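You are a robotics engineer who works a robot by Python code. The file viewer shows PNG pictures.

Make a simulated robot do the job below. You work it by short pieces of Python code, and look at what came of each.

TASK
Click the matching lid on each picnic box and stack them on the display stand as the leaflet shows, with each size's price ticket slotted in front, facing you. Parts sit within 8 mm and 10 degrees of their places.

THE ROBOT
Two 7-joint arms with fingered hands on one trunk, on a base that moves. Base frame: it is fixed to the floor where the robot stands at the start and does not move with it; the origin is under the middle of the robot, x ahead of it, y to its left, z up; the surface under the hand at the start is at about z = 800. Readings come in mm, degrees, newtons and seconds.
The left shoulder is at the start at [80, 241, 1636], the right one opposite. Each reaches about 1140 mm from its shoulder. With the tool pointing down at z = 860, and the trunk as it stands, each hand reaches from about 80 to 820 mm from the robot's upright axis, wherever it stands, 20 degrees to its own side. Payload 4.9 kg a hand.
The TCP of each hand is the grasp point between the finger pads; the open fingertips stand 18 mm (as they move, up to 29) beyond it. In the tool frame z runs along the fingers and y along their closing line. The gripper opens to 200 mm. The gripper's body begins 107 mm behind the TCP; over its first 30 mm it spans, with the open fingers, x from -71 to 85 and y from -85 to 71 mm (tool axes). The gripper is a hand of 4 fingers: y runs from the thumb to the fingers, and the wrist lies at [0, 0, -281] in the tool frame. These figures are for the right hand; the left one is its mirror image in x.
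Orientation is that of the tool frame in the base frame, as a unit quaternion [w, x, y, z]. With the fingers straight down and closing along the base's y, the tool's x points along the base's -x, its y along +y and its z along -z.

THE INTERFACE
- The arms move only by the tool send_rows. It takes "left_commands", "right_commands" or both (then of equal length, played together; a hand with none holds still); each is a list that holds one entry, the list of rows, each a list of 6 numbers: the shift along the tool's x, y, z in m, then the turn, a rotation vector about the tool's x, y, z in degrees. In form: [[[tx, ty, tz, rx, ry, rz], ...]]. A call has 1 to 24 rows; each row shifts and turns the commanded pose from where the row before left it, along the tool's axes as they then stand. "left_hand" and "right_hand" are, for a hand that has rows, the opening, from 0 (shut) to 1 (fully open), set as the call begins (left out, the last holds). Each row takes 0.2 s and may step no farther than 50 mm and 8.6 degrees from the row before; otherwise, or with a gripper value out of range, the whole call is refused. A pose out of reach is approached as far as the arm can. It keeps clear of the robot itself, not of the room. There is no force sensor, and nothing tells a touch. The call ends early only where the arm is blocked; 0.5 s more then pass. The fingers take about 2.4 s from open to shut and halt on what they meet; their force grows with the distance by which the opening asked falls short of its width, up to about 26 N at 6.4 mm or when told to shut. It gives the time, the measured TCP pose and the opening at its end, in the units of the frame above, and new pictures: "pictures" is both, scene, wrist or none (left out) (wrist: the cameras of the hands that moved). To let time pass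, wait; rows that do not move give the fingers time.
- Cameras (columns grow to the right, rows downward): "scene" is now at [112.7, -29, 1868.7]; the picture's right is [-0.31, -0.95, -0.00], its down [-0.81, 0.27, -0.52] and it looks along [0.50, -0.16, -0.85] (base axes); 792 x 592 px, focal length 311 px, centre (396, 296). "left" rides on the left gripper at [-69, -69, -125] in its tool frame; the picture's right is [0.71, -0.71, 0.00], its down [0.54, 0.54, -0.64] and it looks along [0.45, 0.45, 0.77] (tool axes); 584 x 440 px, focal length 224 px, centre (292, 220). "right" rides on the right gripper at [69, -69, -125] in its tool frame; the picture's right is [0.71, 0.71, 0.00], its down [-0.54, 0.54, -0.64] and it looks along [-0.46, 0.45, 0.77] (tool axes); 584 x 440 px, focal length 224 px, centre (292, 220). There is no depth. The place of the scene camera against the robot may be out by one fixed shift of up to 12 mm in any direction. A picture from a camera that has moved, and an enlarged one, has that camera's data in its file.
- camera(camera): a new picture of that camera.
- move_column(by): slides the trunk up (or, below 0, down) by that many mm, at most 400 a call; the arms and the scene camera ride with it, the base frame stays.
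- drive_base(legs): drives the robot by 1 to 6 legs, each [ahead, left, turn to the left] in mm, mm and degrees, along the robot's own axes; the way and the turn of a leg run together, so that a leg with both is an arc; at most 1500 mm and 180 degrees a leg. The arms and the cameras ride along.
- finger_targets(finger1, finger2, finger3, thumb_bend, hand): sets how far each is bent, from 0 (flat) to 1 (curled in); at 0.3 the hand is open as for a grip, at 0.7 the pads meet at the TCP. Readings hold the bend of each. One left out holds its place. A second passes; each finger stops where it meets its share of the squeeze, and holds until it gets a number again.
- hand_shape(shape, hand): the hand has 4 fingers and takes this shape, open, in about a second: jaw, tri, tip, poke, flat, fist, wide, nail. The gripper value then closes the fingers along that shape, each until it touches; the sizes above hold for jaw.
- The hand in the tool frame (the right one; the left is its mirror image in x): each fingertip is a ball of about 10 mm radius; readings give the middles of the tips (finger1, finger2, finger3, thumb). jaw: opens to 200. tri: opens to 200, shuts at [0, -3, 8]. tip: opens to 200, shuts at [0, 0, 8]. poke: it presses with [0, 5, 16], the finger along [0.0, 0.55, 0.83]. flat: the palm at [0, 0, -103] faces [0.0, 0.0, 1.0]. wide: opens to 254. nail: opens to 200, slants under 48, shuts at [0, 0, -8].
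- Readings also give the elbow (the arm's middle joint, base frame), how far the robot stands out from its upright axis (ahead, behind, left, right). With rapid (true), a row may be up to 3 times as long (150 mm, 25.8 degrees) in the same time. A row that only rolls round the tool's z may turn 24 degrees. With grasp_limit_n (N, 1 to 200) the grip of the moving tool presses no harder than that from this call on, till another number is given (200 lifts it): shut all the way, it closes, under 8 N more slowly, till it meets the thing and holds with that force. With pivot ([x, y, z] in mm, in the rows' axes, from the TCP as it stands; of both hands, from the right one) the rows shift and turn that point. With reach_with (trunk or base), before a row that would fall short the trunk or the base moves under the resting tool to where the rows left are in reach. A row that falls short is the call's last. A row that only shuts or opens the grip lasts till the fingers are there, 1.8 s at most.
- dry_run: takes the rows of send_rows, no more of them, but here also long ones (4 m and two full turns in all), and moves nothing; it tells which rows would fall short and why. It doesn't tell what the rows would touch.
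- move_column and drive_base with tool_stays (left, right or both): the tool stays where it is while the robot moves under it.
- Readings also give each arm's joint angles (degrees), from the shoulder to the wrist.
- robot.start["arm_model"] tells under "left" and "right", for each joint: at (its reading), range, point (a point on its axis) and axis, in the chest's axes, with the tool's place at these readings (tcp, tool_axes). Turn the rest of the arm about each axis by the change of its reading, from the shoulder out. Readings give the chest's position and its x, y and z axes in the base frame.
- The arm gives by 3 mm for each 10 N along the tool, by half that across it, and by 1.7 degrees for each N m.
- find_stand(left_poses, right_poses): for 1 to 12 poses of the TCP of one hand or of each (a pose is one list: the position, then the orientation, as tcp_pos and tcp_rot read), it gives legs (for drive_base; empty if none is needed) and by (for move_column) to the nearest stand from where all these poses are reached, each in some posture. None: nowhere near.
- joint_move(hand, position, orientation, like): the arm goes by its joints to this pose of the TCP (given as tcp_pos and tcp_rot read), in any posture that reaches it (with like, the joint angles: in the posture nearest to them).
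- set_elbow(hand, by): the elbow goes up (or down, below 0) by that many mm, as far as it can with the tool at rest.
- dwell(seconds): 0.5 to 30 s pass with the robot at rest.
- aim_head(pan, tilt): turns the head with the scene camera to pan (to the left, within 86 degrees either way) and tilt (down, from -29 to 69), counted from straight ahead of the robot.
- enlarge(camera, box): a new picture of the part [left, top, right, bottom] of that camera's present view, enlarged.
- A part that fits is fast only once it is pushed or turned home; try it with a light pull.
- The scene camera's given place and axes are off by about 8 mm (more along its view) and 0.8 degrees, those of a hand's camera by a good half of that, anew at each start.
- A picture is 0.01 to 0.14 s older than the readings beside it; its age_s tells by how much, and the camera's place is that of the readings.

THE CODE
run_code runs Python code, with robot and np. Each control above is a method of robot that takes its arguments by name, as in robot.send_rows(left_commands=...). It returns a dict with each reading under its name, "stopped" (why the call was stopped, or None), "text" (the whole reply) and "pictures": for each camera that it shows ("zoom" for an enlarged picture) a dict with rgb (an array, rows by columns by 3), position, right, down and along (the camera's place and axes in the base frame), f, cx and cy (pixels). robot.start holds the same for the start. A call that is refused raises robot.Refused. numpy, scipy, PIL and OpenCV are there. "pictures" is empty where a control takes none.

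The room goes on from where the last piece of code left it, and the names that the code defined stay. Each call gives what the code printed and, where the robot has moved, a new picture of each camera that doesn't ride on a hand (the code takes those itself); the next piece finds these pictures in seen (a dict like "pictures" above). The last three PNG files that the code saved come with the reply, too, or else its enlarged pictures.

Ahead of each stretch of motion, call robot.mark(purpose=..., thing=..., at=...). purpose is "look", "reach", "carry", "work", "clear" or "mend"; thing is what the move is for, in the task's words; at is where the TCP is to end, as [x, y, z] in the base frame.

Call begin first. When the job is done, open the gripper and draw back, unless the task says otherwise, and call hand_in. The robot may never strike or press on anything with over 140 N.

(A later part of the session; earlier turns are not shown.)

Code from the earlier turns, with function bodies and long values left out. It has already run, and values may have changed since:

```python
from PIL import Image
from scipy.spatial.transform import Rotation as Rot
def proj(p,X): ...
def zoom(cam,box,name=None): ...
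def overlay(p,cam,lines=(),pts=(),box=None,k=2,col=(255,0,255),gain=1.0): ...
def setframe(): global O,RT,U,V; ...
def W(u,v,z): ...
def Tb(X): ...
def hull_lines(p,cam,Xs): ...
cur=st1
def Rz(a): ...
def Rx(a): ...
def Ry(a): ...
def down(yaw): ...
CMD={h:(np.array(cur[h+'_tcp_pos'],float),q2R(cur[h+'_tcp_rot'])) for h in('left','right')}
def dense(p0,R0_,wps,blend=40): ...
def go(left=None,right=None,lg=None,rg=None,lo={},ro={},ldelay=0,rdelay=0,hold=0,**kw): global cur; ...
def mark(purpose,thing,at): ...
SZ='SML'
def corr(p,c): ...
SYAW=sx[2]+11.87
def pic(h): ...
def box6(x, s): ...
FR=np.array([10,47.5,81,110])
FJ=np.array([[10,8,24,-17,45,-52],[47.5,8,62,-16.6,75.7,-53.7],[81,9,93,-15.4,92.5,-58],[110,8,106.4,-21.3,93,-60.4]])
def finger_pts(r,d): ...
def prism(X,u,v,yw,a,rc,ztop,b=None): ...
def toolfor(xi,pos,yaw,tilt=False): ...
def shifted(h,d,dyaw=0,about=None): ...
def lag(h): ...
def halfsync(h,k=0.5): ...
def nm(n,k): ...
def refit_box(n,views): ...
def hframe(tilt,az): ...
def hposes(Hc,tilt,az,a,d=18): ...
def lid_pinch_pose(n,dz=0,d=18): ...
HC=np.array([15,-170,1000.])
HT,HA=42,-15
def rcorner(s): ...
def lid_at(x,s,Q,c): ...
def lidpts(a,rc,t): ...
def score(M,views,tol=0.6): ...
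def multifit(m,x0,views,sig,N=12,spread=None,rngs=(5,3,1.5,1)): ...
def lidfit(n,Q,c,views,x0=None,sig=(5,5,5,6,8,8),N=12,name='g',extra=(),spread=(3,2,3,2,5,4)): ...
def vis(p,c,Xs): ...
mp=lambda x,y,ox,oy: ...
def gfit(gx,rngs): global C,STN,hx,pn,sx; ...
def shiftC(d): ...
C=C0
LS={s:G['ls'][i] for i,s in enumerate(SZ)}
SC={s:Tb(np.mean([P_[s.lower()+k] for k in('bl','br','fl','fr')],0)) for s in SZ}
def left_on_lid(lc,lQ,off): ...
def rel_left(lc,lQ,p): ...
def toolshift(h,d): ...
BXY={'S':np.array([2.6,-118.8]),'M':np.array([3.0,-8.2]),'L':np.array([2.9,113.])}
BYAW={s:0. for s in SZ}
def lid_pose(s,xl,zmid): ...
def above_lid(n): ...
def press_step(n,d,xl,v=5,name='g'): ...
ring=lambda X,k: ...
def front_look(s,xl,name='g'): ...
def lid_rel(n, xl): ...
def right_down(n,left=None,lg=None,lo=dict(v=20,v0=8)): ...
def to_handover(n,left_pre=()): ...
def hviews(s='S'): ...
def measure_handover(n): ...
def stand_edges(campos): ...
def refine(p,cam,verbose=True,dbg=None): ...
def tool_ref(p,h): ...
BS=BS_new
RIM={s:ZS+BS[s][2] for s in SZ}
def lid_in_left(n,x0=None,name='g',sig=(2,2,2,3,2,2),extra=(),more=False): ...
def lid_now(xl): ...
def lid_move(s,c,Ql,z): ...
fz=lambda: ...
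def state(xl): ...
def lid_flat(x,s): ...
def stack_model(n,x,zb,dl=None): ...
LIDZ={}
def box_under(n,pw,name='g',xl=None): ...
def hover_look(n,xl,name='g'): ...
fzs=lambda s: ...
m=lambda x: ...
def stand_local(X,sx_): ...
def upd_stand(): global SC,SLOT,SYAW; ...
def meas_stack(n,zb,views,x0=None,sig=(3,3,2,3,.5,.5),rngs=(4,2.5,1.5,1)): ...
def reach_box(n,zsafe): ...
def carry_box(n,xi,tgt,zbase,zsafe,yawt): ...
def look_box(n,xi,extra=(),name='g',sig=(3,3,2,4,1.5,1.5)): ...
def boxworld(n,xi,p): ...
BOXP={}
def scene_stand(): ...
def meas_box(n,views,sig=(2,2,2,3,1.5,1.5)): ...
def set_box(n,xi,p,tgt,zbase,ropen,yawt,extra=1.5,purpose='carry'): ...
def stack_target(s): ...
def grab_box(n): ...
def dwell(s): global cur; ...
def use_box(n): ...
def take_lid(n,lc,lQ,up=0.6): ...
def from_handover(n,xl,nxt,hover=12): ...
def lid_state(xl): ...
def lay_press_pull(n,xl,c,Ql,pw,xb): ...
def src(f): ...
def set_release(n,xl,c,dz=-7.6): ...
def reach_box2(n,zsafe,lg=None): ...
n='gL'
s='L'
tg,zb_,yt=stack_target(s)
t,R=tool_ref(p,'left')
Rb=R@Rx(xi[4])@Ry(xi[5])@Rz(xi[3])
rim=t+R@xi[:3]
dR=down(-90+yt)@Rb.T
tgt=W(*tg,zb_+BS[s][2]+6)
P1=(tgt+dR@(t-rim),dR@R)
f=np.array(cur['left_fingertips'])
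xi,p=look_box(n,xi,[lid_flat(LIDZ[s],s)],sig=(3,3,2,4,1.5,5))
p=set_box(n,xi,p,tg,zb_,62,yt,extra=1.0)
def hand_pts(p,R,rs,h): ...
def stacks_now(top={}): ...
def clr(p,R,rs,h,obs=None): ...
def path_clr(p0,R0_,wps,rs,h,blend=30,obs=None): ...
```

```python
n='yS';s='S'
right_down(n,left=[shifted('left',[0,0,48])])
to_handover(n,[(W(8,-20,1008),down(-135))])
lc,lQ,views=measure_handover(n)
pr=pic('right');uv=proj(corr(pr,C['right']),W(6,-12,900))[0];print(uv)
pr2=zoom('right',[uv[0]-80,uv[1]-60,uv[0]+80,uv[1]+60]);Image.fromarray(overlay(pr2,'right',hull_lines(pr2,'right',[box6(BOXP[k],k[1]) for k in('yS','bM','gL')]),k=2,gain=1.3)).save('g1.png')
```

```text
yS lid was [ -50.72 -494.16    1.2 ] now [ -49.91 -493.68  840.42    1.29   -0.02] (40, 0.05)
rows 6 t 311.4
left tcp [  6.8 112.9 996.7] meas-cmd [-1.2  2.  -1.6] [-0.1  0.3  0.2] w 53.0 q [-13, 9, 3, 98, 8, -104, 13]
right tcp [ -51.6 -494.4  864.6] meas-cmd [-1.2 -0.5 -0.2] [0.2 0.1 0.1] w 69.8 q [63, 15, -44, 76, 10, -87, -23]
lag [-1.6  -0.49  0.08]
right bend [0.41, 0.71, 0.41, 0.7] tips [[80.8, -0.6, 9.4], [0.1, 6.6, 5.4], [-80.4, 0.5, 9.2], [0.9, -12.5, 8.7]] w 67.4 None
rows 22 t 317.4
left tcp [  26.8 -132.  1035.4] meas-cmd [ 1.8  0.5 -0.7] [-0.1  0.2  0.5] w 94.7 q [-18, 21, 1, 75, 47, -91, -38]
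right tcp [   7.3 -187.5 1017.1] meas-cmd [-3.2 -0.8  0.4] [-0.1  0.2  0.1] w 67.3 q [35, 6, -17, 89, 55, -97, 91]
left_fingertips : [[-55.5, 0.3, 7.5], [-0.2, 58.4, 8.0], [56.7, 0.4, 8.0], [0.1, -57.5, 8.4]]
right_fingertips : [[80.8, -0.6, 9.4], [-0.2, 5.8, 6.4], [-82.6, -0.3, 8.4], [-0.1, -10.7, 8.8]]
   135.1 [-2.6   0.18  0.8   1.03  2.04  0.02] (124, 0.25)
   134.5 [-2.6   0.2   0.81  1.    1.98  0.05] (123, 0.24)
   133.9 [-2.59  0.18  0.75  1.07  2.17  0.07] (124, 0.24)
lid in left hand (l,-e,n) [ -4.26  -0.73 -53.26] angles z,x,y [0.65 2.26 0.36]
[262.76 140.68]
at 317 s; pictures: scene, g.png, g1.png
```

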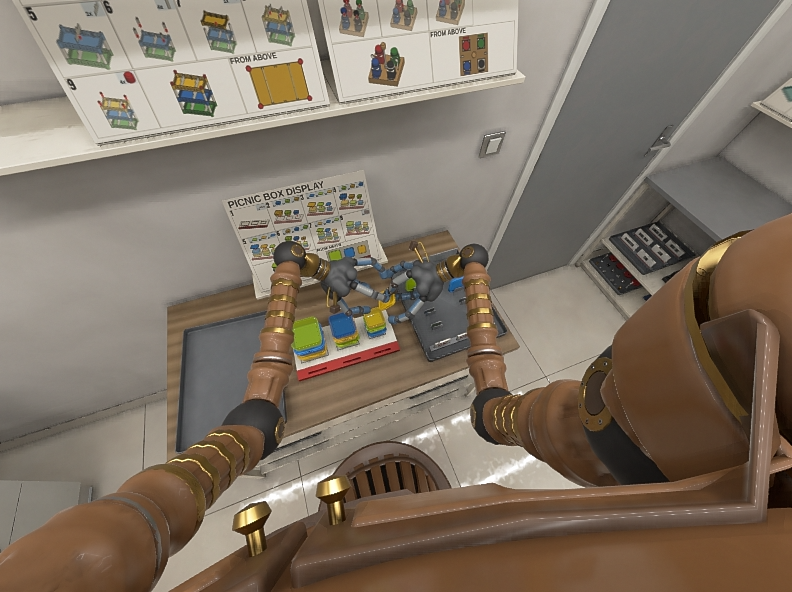

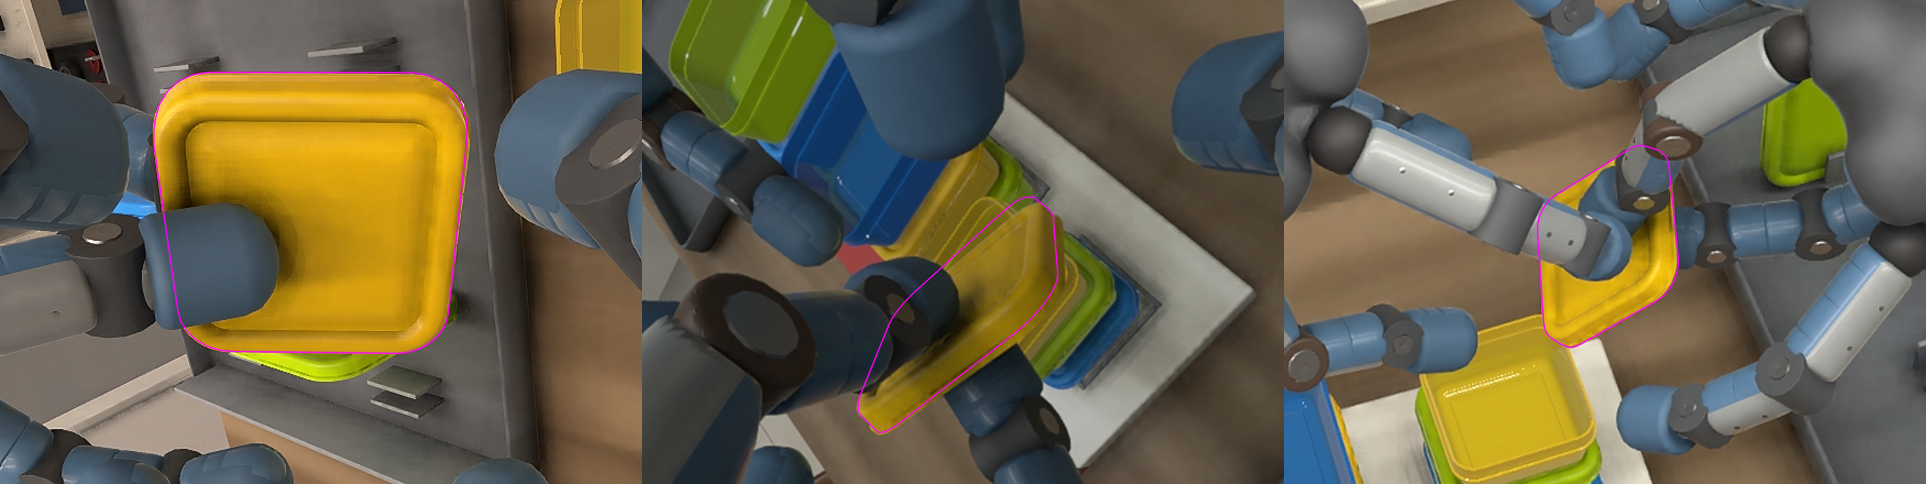

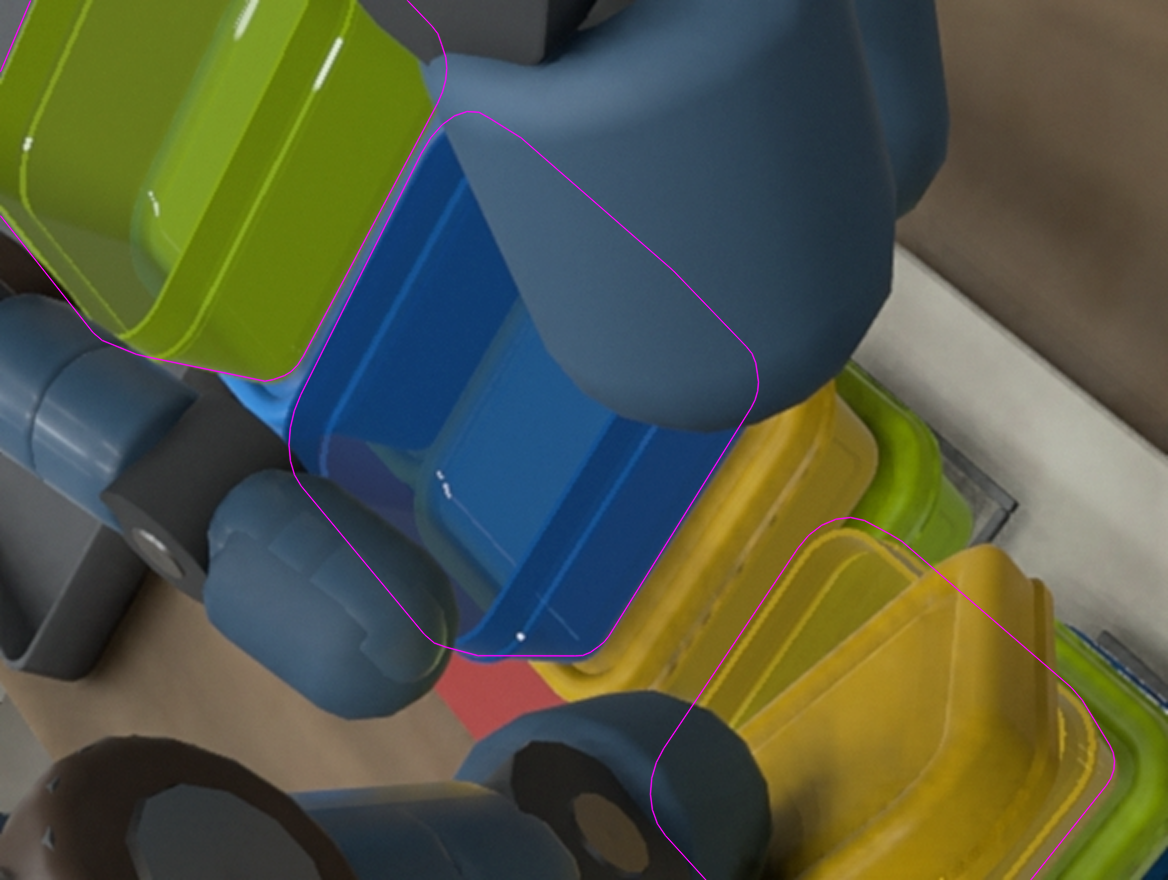

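```python
use_box(n);print(BXY[s],RIM[s],BYAW[s])
xl=take_lid(n,lc,lQ)
from_handover(n,xl,above_lid('bM'))
c,Ql,pw,xb=hover_look(n,xl)
```

```text
[   2.56 -121.99] 921.507422299695 0.5102091013701593
rows 5 t 318.7
left tcp [  14.6 -163.5 1005.9] meas-cmd [ 0.2 -1.4 -1.3] [-0.1  0.  -0.5] w 94.7 q [-20, 21, -1, 71, 45, -86, -37]
yS lid in left [-0.66 -0.29 -8.55 -0.78 -1.22  0.95] (67, 0.06) | at [  12.78 -168.53 1001.48] yaw,tilts [-22.34 -43.88  16.8 ]
rows 1 t 320.0
left tcp [  14.7 -163.3 1006.1] meas-cmd [ 0.2 -1.2 -1.1] [-0.  -0.  -0.3] w 76.5 q [-20, 21, -1, 71, 45, -86, -37]
[[-47.0, -0.1, 8.5], [0.3, 47.7, 8.3], [47.6, 0.2, 8.5], [0.0, -47.0, 8.3]]
right bend [0.41, 0.65, 0.41, 0.65] tips [[80.8, -0.6, 9.4], [0.4, 22.5, 7.2], [-82.6, -0.3, 8.4], [-0.5, -21.8, 8.0]] w 69.4 None
yS lid in left [-0.55 -0.01 -8.43 -0.94 -1.24  0.59] (48, 0.03) | at [  12.49 -167.94 1001.95] yaw,tilts [-21.8  -44.01  16.01]
rows 20 t 325.7
left tcp [   2.8 -121.9  941.2] meas-cmd [-0.3  0.  -0.7] [-0.1  0.2 -0.5] w 76.0 q [-28, 24, -12, 69, 5, -93, -3]
right tcp [  70.7 -491.1  937.5] meas-cmd [-2.4 -0.1  2.5] [-0.   0.2  0.2] w 69.4 q [50, 31, -46, 66, 22, -88, -12]
refine left shift [ 0.05 -0.29  0.23] 158 0.13
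lid [   2.47 -121.49  933.86] [ 0.05 -1.34  0.71]
box under [   3.01 -122.05  921.51    0.14   -0.      0.  ] (24, 0.06) prior [   2.56 -121.99] 0.5102091013701593
at 326 s; pictures: scene, g0.png, g.png
```

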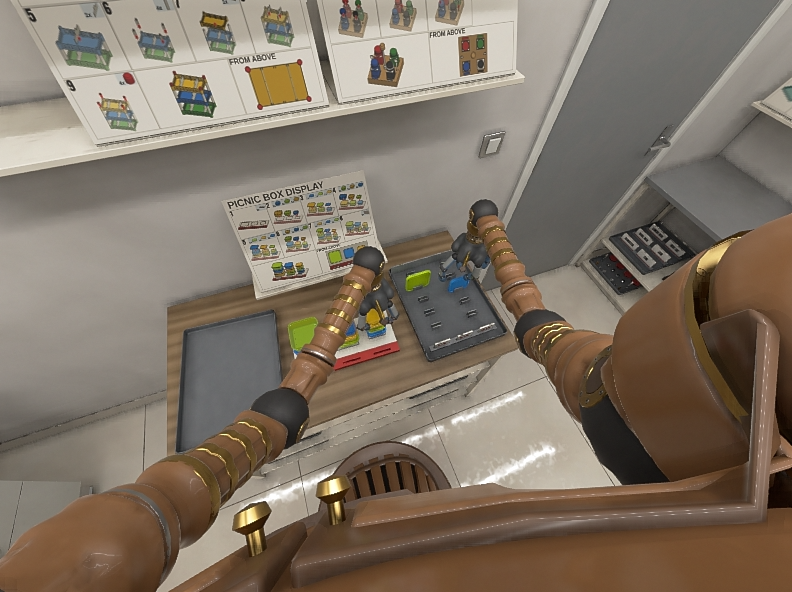

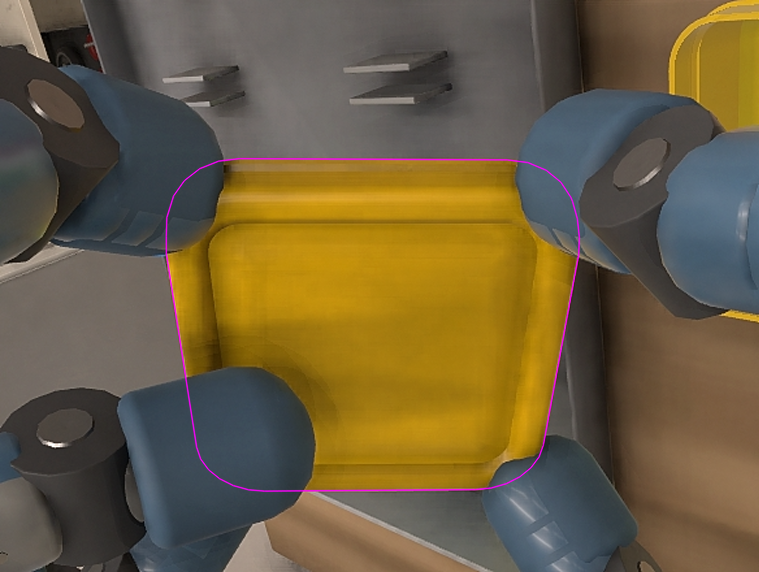

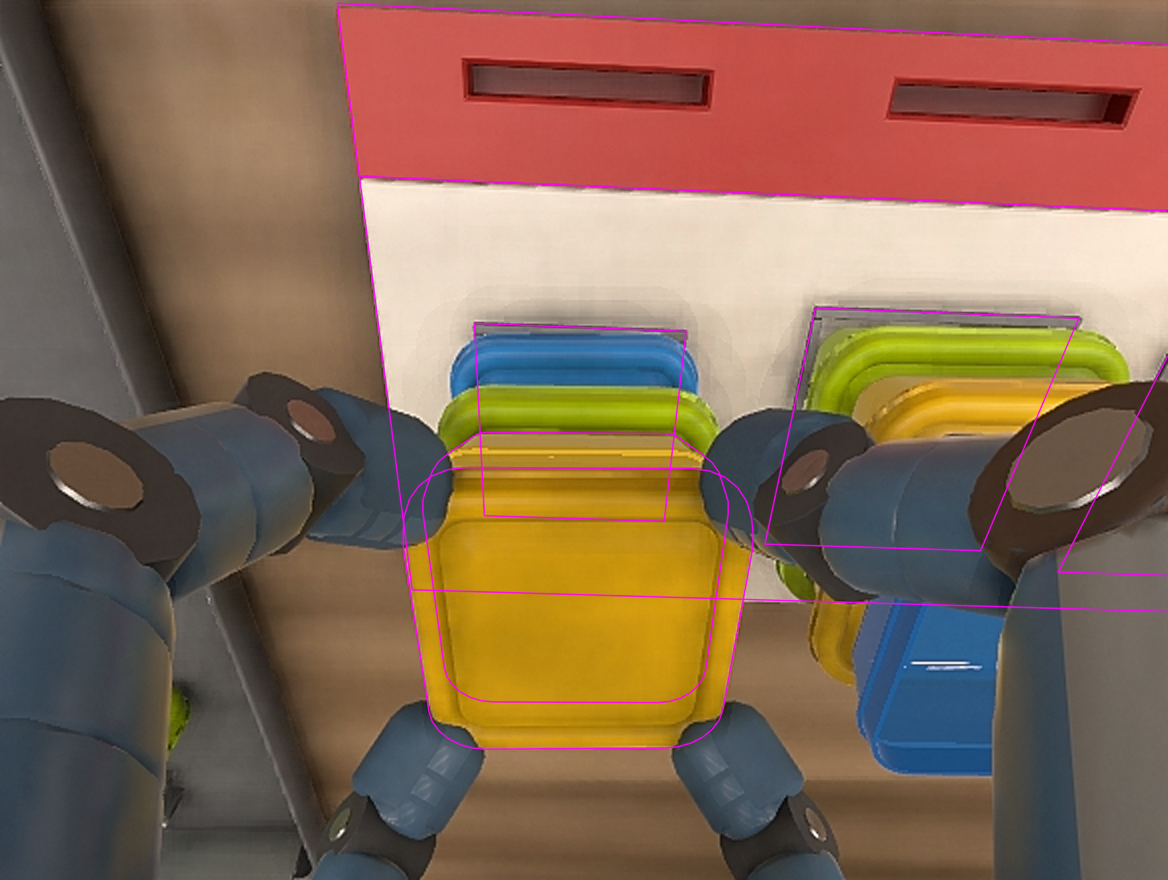

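```python
c,Ql,pw=lay_press_pull(n,xl,c,Ql,pw,xb)
```

```text
rows 5 t 327.2
left tcp [   4.2 -122.6  931.5] meas-cmd [ 0.9 -0.4  1.4] [ 0.5 -0.2  0.2] w 76.8 q [-28, 25, -13, 67, 4, -91, -2]
refine left shift [-0.61  0.08 -0.13] 173 0.13
lid(if no slip) [   3.41 -122.99  923.51] lag [ 0.59 -1.02  1.8 ] w 76.8
rows 5 t 330.2
left tcp [   2.8 -124.4  927.6] meas-cmd [ 1.6 -2.2  7. ] [ 0.1 -0.5  0.3] w 76.9 q [-28, 25, -13, 66, 4, -91, -1]
refine left shift [-0.53  0.3  -0.8 ] 163 0.2
lid(if no slip) [   3.08 -123.97  920.06] lag [ 2.24 -1.96  7.86] w 76.9
[[-44.8, -0.1, 6.1], [-0.4, 45.7, 6.7], [45.5, 0.0, 7.2], [-0.4, -46.1, 6.2]]
rows 5 t 333.4
left tcp [   3.5 -123.9  934.6] meas-cmd [ 0.3 -1.8 -0.9] [ 0.3 -0.1  0.3] w 76.3 q [-28, 25, -13, 68, 4, -92, -2]
refine left shift [-0.16  0.39  0.35] 167 0.12
lid(if no slip) [   2.87 -122.67  926.43] lag [ 0.05 -0.7  -0.64] w 76.3
at 333 s; pictures: scene, g.png
```

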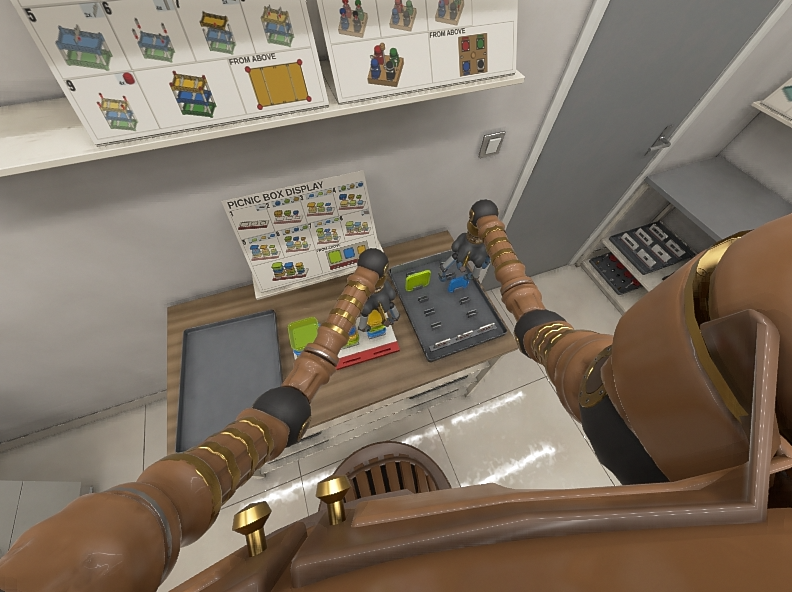

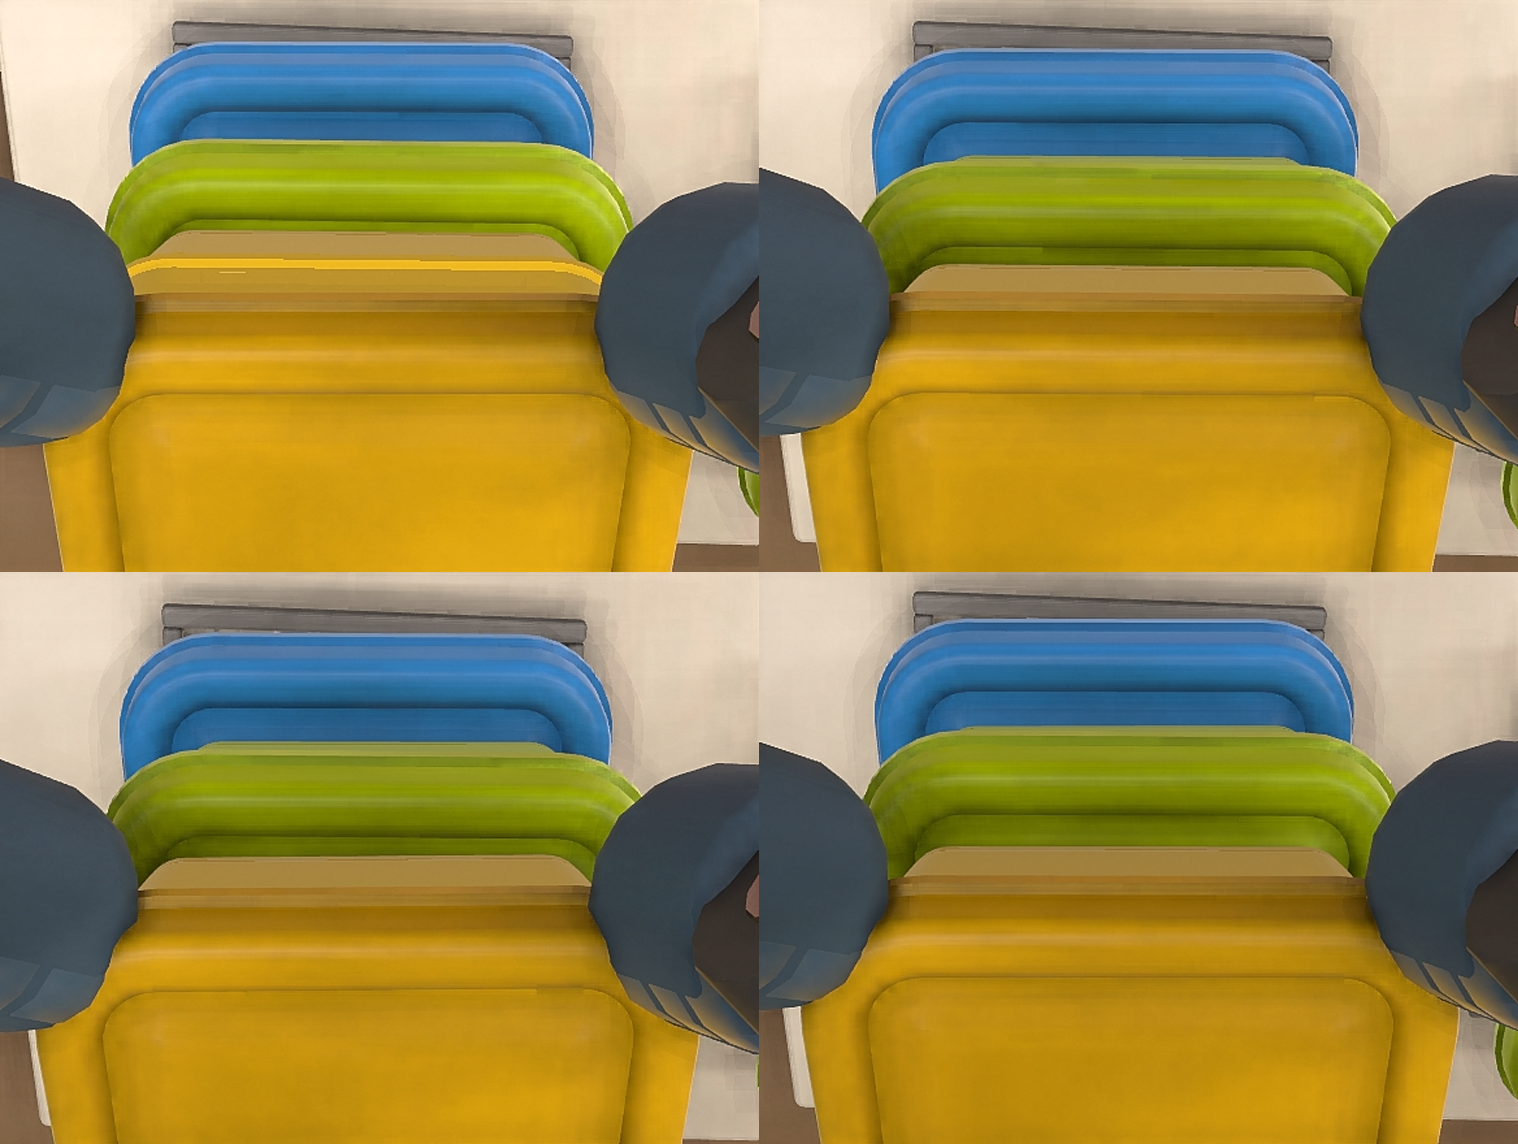

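```python
set_release(n,xl,c,dz=-8.0)
n='bM';s='M'
right_down(n,left=[shifted('left',[0,0,48])])
to_handover(n,[(W(8,-100,1012),down(-135))])
lc,lQ,views=measure_handover(n)
```

```text
recentre [1.23 0.88]
rows 4 t 334.5
left tcp [   4.5 -121.9  929.2] meas-cmd [ 0.1 -0.6  1.7] [ 0.2 -0.2  0.1] w 77.1 q [-28, 25, -13, 66, 4, -91, -2]
refine left shift [-0.78  0.24 -0.18] 171 0.14
lid(if no slip) [   4.89 -121.7   920.67] lag [ 0.86 -0.59  1.6 ] w 77.1
rows 1 t 336.4
left tcp [   4.  -121.8  926. ] meas-cmd [-0.5 -0.5 -1.5] [ 0.3 -0.1  0.3] w 94.4 q [-28, 25, -13, 66, 4, -91, -2]
refine left shift [-0.75 -0.23 -0.4 ] 172 0.15
refine scene shift [ 0.29 -0.05 -0.54] 184 0.18
yS lid [   5.94 -120.95  924.28    1.34    0.2     0.74] (122, 0.14) off frame [1.47 0.88] over rim 2.77
[[-56.1, -0.2, 8.4], [0.1, 56.1, 8.4], [56.2, -1.0, 8.4], [0.1, -57.3, 8.1]]
bM lid was [  73.06 -490.99    1.27] now [  73.54 -491.24  848.52    1.39   -0.2 ] (51, 0.04)
rows 5 t 337.9
left tcp [   3.3 -123.2  975.3] meas-cmd [-1.2 -1.9 -0.2] [ 0.3 -0.1  0.3] w 94.2 q [-28, 25, -13, 73, 4, -98, -2]
right tcp [  72.8 -491.6  881.9] meas-cmd [-0.5 -0.4  0.9] [-0.1  0.1  0.3] w 69.4 q [47, 32, -47, 56, 23, -80, -12]
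lag [-1.36  0.1  -0.05]
right bend [0.41, 0.71, 0.41, 0.7] tips [[80.8, -0.6, 9.4], [0.1, 7.4, 6.3], [-82.6, -0.3, 8.4], [-0.5, -11.0, 9.3]] w 67.0 None
rows 20 t 343.7
left tcp [  24.4 -134.3 1034.9] meas-cmd [-0.6 -1.7 -1.2] [ 0.3 -0.   0.3] w 113.6 q [-17, 21, 0, 75, 46, -91, -38]
right tcp [   7.7 -193.  1022.7] meas-cmd [-1.1 -0.   1.1] [ 0.4 -0.1  0.1] w 66.9 q [35, 6, -16, 89, 55, -98, 91]
left_fingertips : [[-66.1, -0.4, 8.7], [0.1, 67.0, 8.2], [66.6, 0.2, 7.5], [-0.7, -66.5, 8.2]]
right_fingertips : [[80.8, -0.6, 9.4], [-0.4, 5.6, 5.3], [-82.6, -0.3, 8.4], [0.5, -10.8, 8.0]]
   366.9 [-0.25 -0.3   0.51 -0.09  1.61 -1.52] (344, 0.25)
   366.9 [-0.26 -0.3   0.5  -0.12  1.61 -1.54] (345, 0.25)
   366.7 [-0.26 -0.29  0.5  -0.12  1.61 -1.54] (345, 0.25)
lid in left hand (l,-e,n) [ -1.71   0.17 -50.74] angles z,x,y [-0.27  1.24 -1.34]
at 344 s; pictures: scene, g1.png, g.png
```

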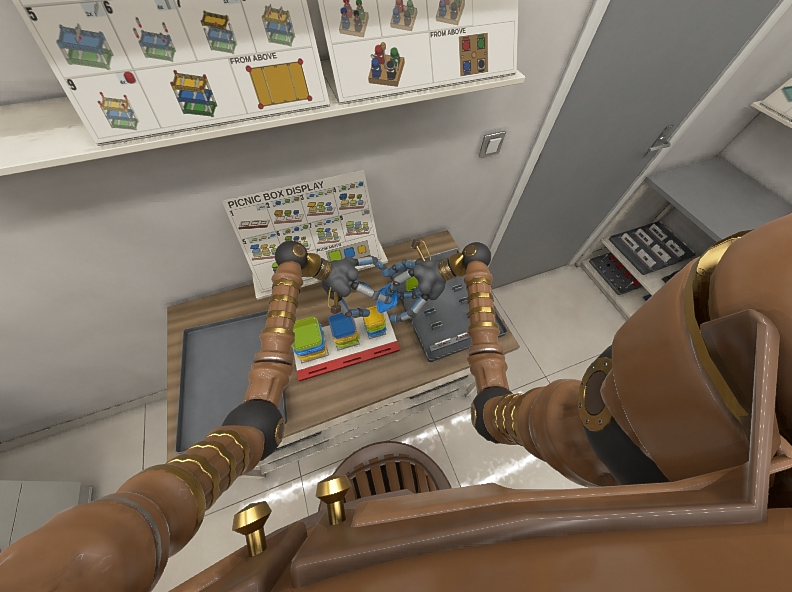

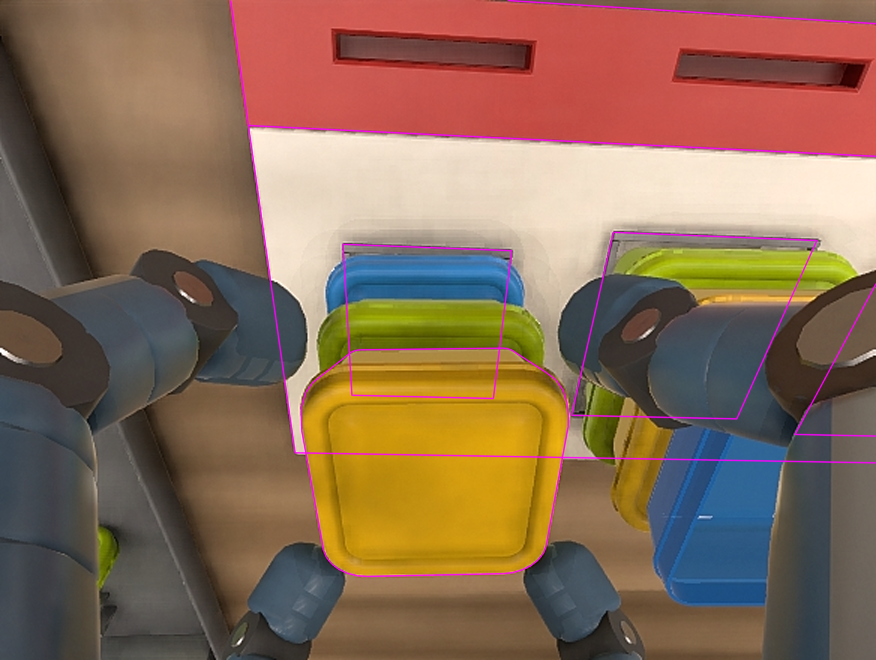

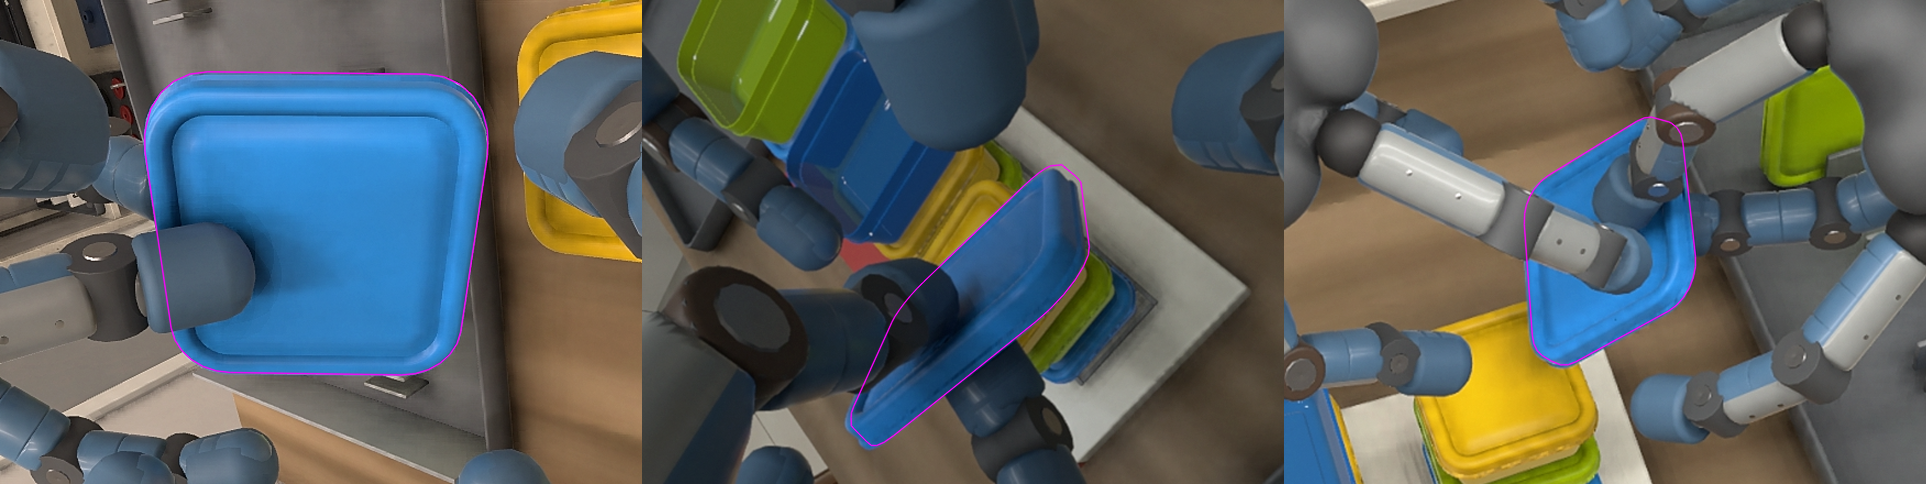

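```python
use_box(n);print(BXY[s],RIM[s],BYAW[s])
xl=take_lid(n,lc,lQ)
from_handover(n,xl,above_lid('gL'))
c,Ql,pw,xb=hover_look(n,xl)
```

```text
[  5.28 -11.53] 933.8136796814231 -0.4746007950955232
rows 5 t 344.9
left tcp [  15.2 -162.5 1007. ] meas-cmd [-1.1  0.6 -0.3] [ 0.1 -0.  -0.1] w 113.6 q [-20, 20, -1, 73, 45, -85, -38]
bM lid in left [ 0.5  -0.48 -9.31  0.35 -0.06 -0.16] (143, 0.07) | at [  14.58 -169.73 1001.5 ] yaw,tilts [-19.23 -44.09  12.58]
rows 1 t 346.2
left tcp [  15.6 -162.4 1007. ] meas-cmd [-0.7  0.7 -0.3] [ 0.1 -0.  -0.1] w 92.5 q [-20, 20, -1, 73, 45, -85, -38]
[[-55.6, -0.1, 7.3], [-0.4, 56.4, 8.0], [55.2, 0.3, 8.4], [0.9, -54.7, 7.2]]
right bend [0.41, 0.66, 0.41, 0.65] tips [[80.8, -0.6, 9.4], [0.8, 21.2, 8.4], [-82.6, -0.3, 8.4], [0.2, -23.0, 8.3]] w 69.1 None
bM lid in left [ 0.33 -0.79 -9.18  0.23  0.14 -0.17] (116, 0.09) | at [  14.73 -169.74 1001.99] yaw,tilts [-19.21 -43.92  12.4 ]
rows 20 t 351.6
left tcp [  3.8 -10.2 955.9] meas-cmd [-1.2  0.6  0.9] [ 0.   0.2 -0.3] w 91.9 q [-19, 16, -10, 83, 3, -99, -15]
right tcp [ 129.5 -340.2  940.6] meas-cmd [-1.5 -0.4  1.5] [ 0.  -0.2  0.1] w 69.0 q [35, 33, -47, 64, 23, -88, 3]
refine left shift [ 1.19 -0.54  0.82] 209 0.17
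lid [  4.89 -10.34 946.02] [-0.56  0.25 -0.16]
box under [  6.47 -11.75 933.82  -0.41  -0.    -0.  ] (29, 0.04) prior [  5.28 -11.53] -0.4746007950955232
at 352 s; pictures: scene, g0.png, g.png
```

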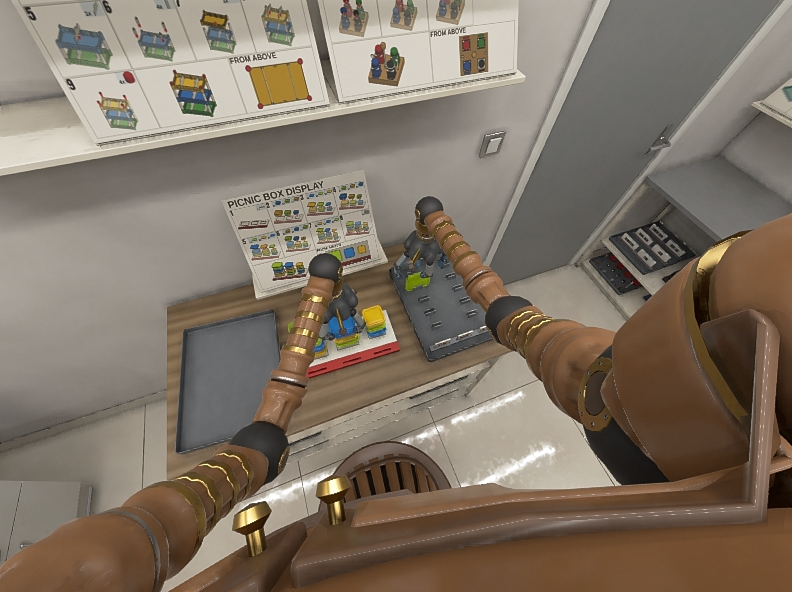

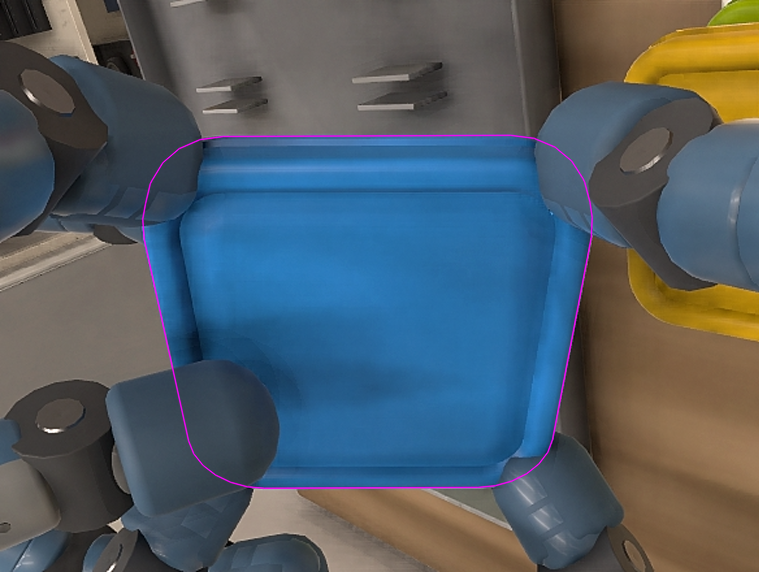

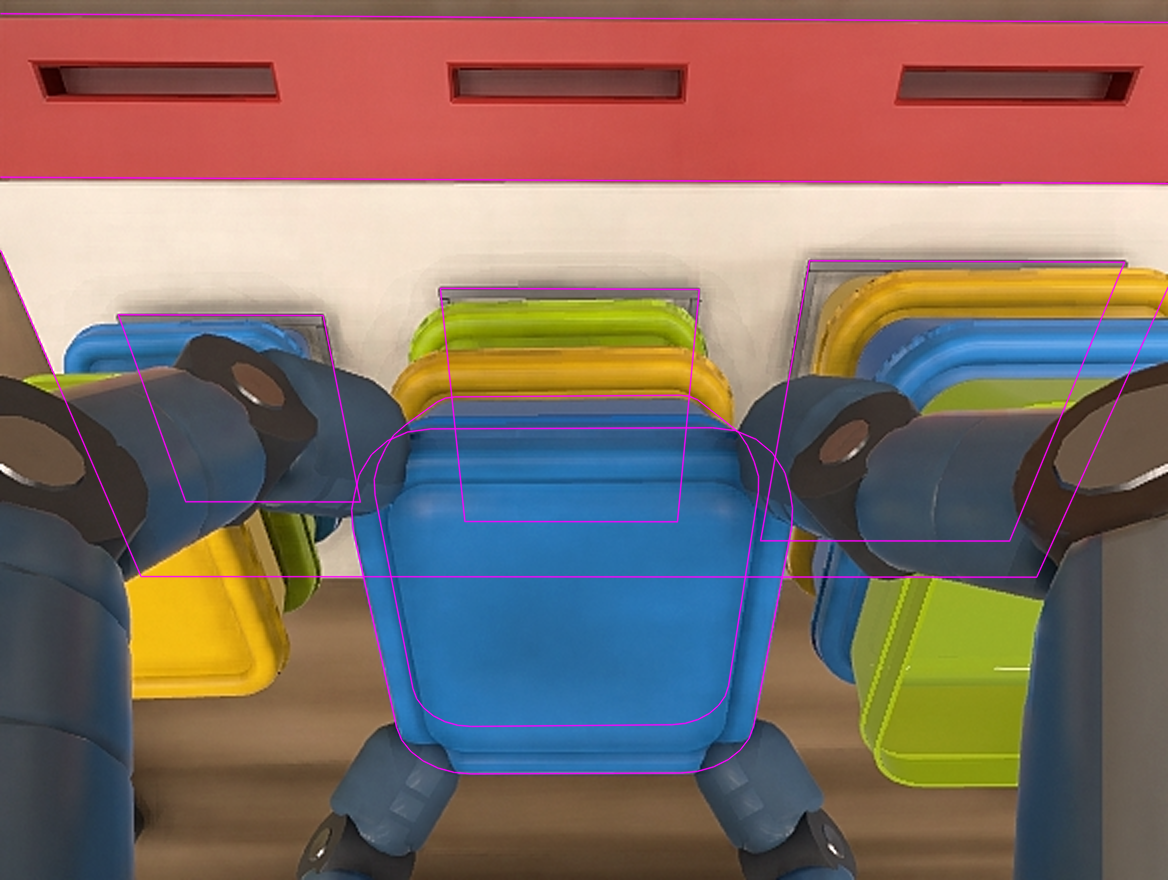

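```python
c,Ql,pw=lay_press_pull(n,xl,c,Ql,pw,xb)
```

```text
rows 5 t 352.7
left tcp [  4.7 -11.2 944.5] meas-cmd [-0.9 -0.4  1.3] [-0.2  0.2 -0.2] w 92.5 q [-19, 16, -10, 82, 3, -97, -15]
refine left shift [ 1.04 -0.3   1.17] 201 0.16
lid(if no slip) [  5.76 -12.54 935.23] lag [-0.1  -0.88  1.22] w 92.5
rows 5 t 353.9
left tcp [  3.6 -12.2 940.2] meas-cmd [-0.  -1.3  6.5] [-0.2 -0.2 -0.2] w 92.5 q [-19, 16, -10, 81, 3, -96, -15]
refine left shift [-0.47  0.64  0.61] 207 0.14
lid(if no slip) [  5.1  -12.56 931.62] lag [ 1.19 -0.9   7.1 ] w 92.5
[[-54.0, -0.4, 7.0], [0.9, 56.3, 6.7], [54.8, 0.0, 7.6], [-0.4, -54.6, 6.6]]
rows 5 t 357.2
left tcp [  4.9 -11.9 947.1] meas-cmd [-0.7 -1.  -0.7] [-0.2  0.  -0.2] w 93.7 q [-19, 16, -10, 82, 3, -98, -15]
refine left shift [-0.08  0.62 -0.01] 207 0.19
lid(if no slip) [  5.47 -12.16 938.55] lag [-0.38 -0.48 -0.06] w 93.7
at 357 s; pictures: scene, g.png
```

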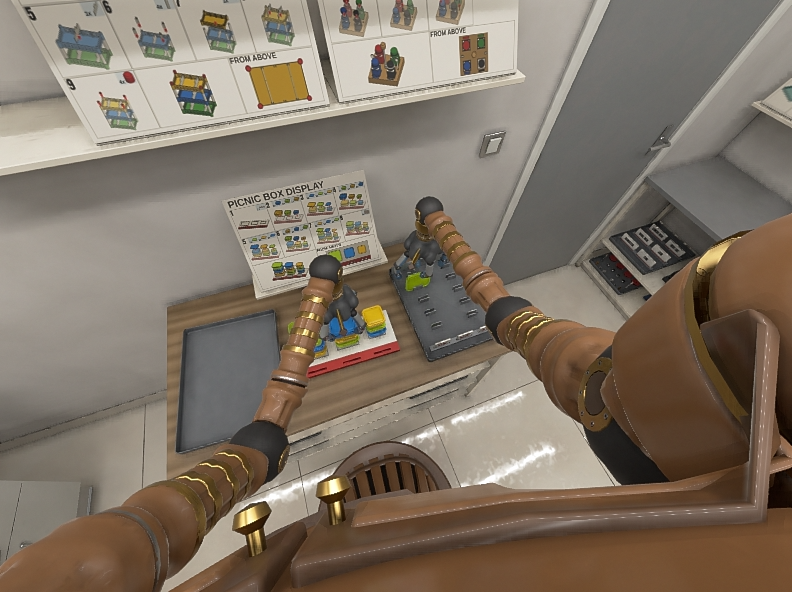

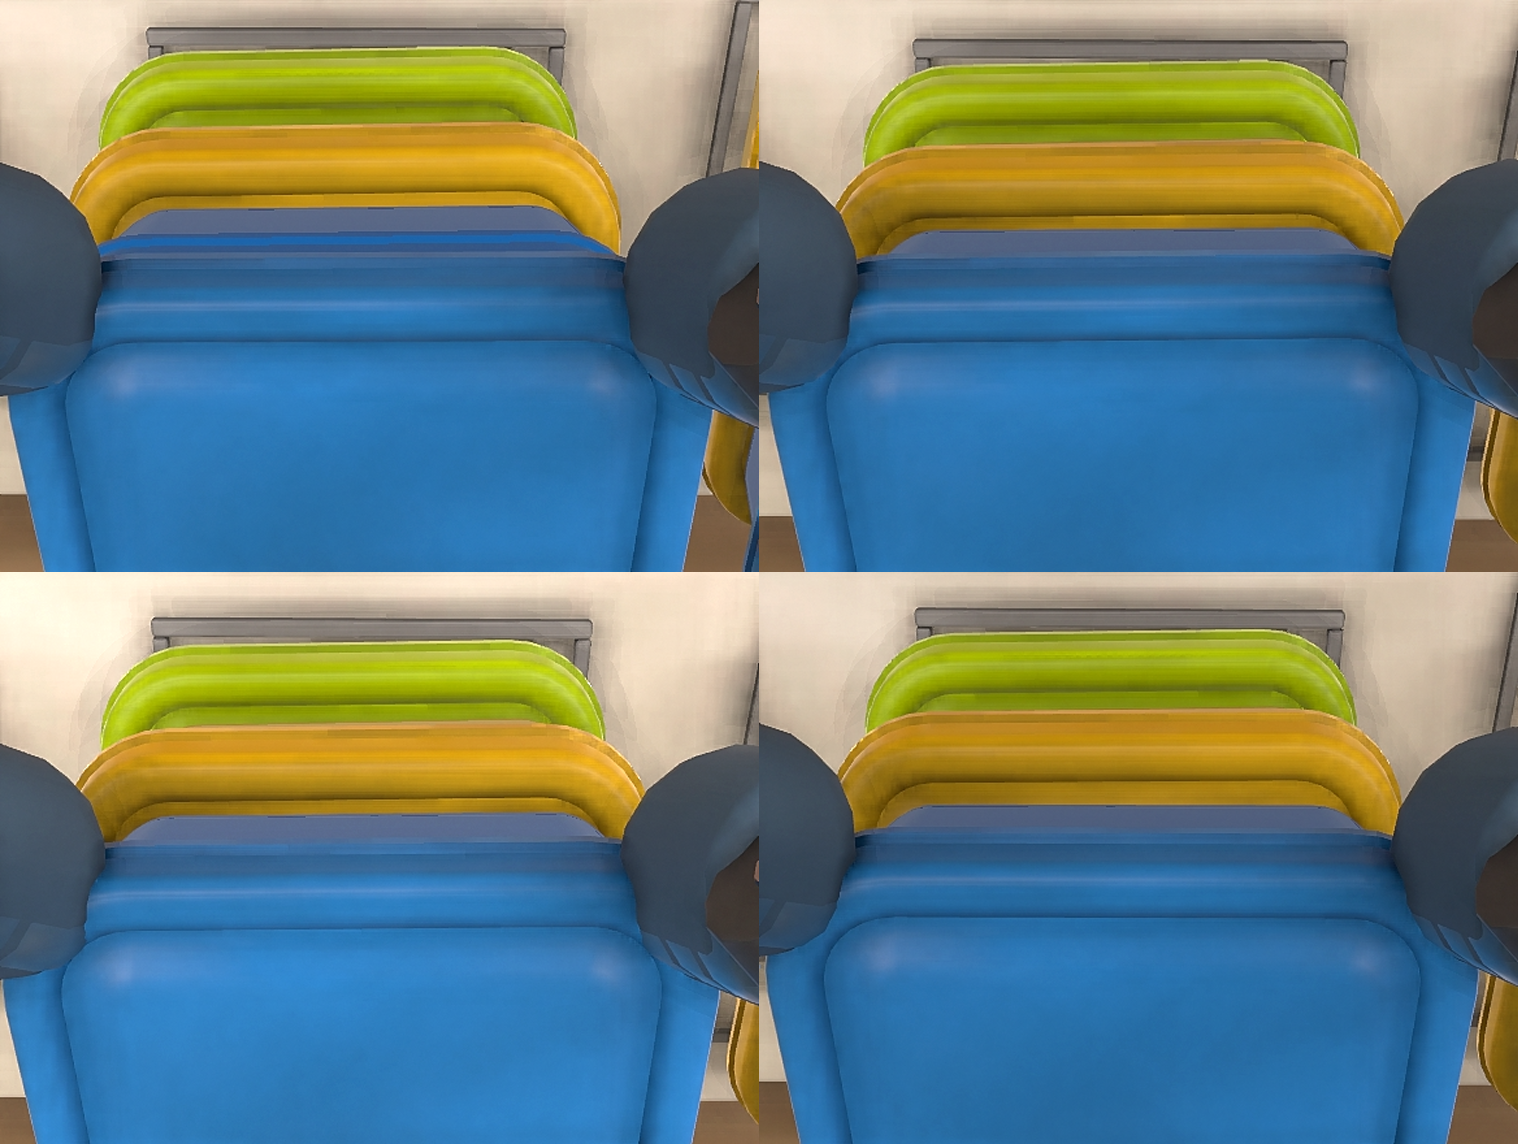

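```python
set_release(n,xl,c,dz=-7.4)
n='gL';s='L'
right_down(n,left=[shifted('left',[0,0,50])])
to_handover(n,[(W(8,-45,1018),down(-135))])
lc,lQ,views=measure_handover(n)
```

```text
recentre [ 0.78 -0.37]
rows 3 t 358.2
left tcp [  4.1 -11.7 941.5] meas-cmd [-2.3 -0.5  1.1] [-0.2  0.  -0.2] w 93.8 q [-19, 16, -10, 81, 3, -97, -15]
refine left shift [0.17 0.8  0.74] 212 0.14
lid(if no slip) [  5.88 -12.16 932.25] lag [-0.77 -0.12  1.03] w 93.8
rows 1 t 360.3
left tcp [  5.  -10.9 939.3] meas-cmd [-1.3  0.3 -1.1] [-0.3  0.1 -0.2] w 113.5 q [-19, 16, -10, 81, 3, -96, -15]
refine left shift [-0.56  0.57  0.03] 169 0.18
refine scene shift [-0.03  0.03  0.24] 268 0.14
bM lid [  6.23 -11.8  935.34  -0.56  -0.08  -0.16] (145, 0.23) off frame [-0.25  0.04] over rim 1.52
[[-66.1, 0.3, 7.5], [-0.2, 66.9, 7.9], [65.8, -1.3, 7.1], [-0.5, -67.1, 8.0]]
gL lid was [ 130.98 -339.73    1.42] now [ 131.73 -340.25  857.22    1.31   -0.22] (64, 0.07)
rows 5 t 361.7
left tcp [  5.2 -12.7 989.8] meas-cmd [-1.2 -1.5 -0.6] [-0.2  0.  -0.2] w 113.6 q [-19, 16, -10, 87, 3, -103, -15]
right tcp [ 131.1 -339.3  896.2] meas-cmd [-0.3  0.7 -0.9] [ 0.1  0.2 -0.1] w 69.0 q [32, 34, -46, 56, 24, -82, 2]
lag [-0.55  0.23 -0.48]
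right bend [0.41, 0.71, 0.41, 0.69] tips [[80.8, -0.6, 9.4], [0.7, 6.4, 6.6], [-82.6, -0.3, 8.4], [0.2, -11.9, 8.3]] w 67.4 None
rows 19 t 367.3
left tcp [  24.  -132.8 1035.5] meas-cmd [-1.  -0.3 -0.6] [-0.1 -0.2  0.3] w 133.6 q [-19, 20, 2, 75, 46, -91, -39]
right tcp [   6.9 -199.1 1025.6] meas-cmd [-0.3  0.1 -0.9] [-0.   0.   0.1] w 67.3 q [34, 6, -14, 90, 55, -99, 91]
left_fingertips : [[-76.7, 0.4, 8.0], [0.3, 77.2, 7.4], [76.5, 0.4, 7.8], [0.2, -76.8, 7.4]]
right_fingertips : [[80.8, -0.6, 9.4], [0.0, 5.9, 6.5], [-82.6, -0.3, 8.4], [-0.2, -11.5, 9.0]]
   221.1 [ 0.95  2.35 -2.78  0.32  1.76  0.86] (190, 0.19)
   221.0 [ 0.94  2.34 -2.78  0.32  1.76  0.87] (190, 0.19)
   220.9 [ 0.94  2.34 -2.78  0.32  1.75  0.87] (190, 0.19)
lid in left hand (l,-e,n) [ -0.3    1.8  -55.13] angles z,x,y [0.31 1.8  1.01]
at 367 s; pictures: scene, g1.png, g.png
```

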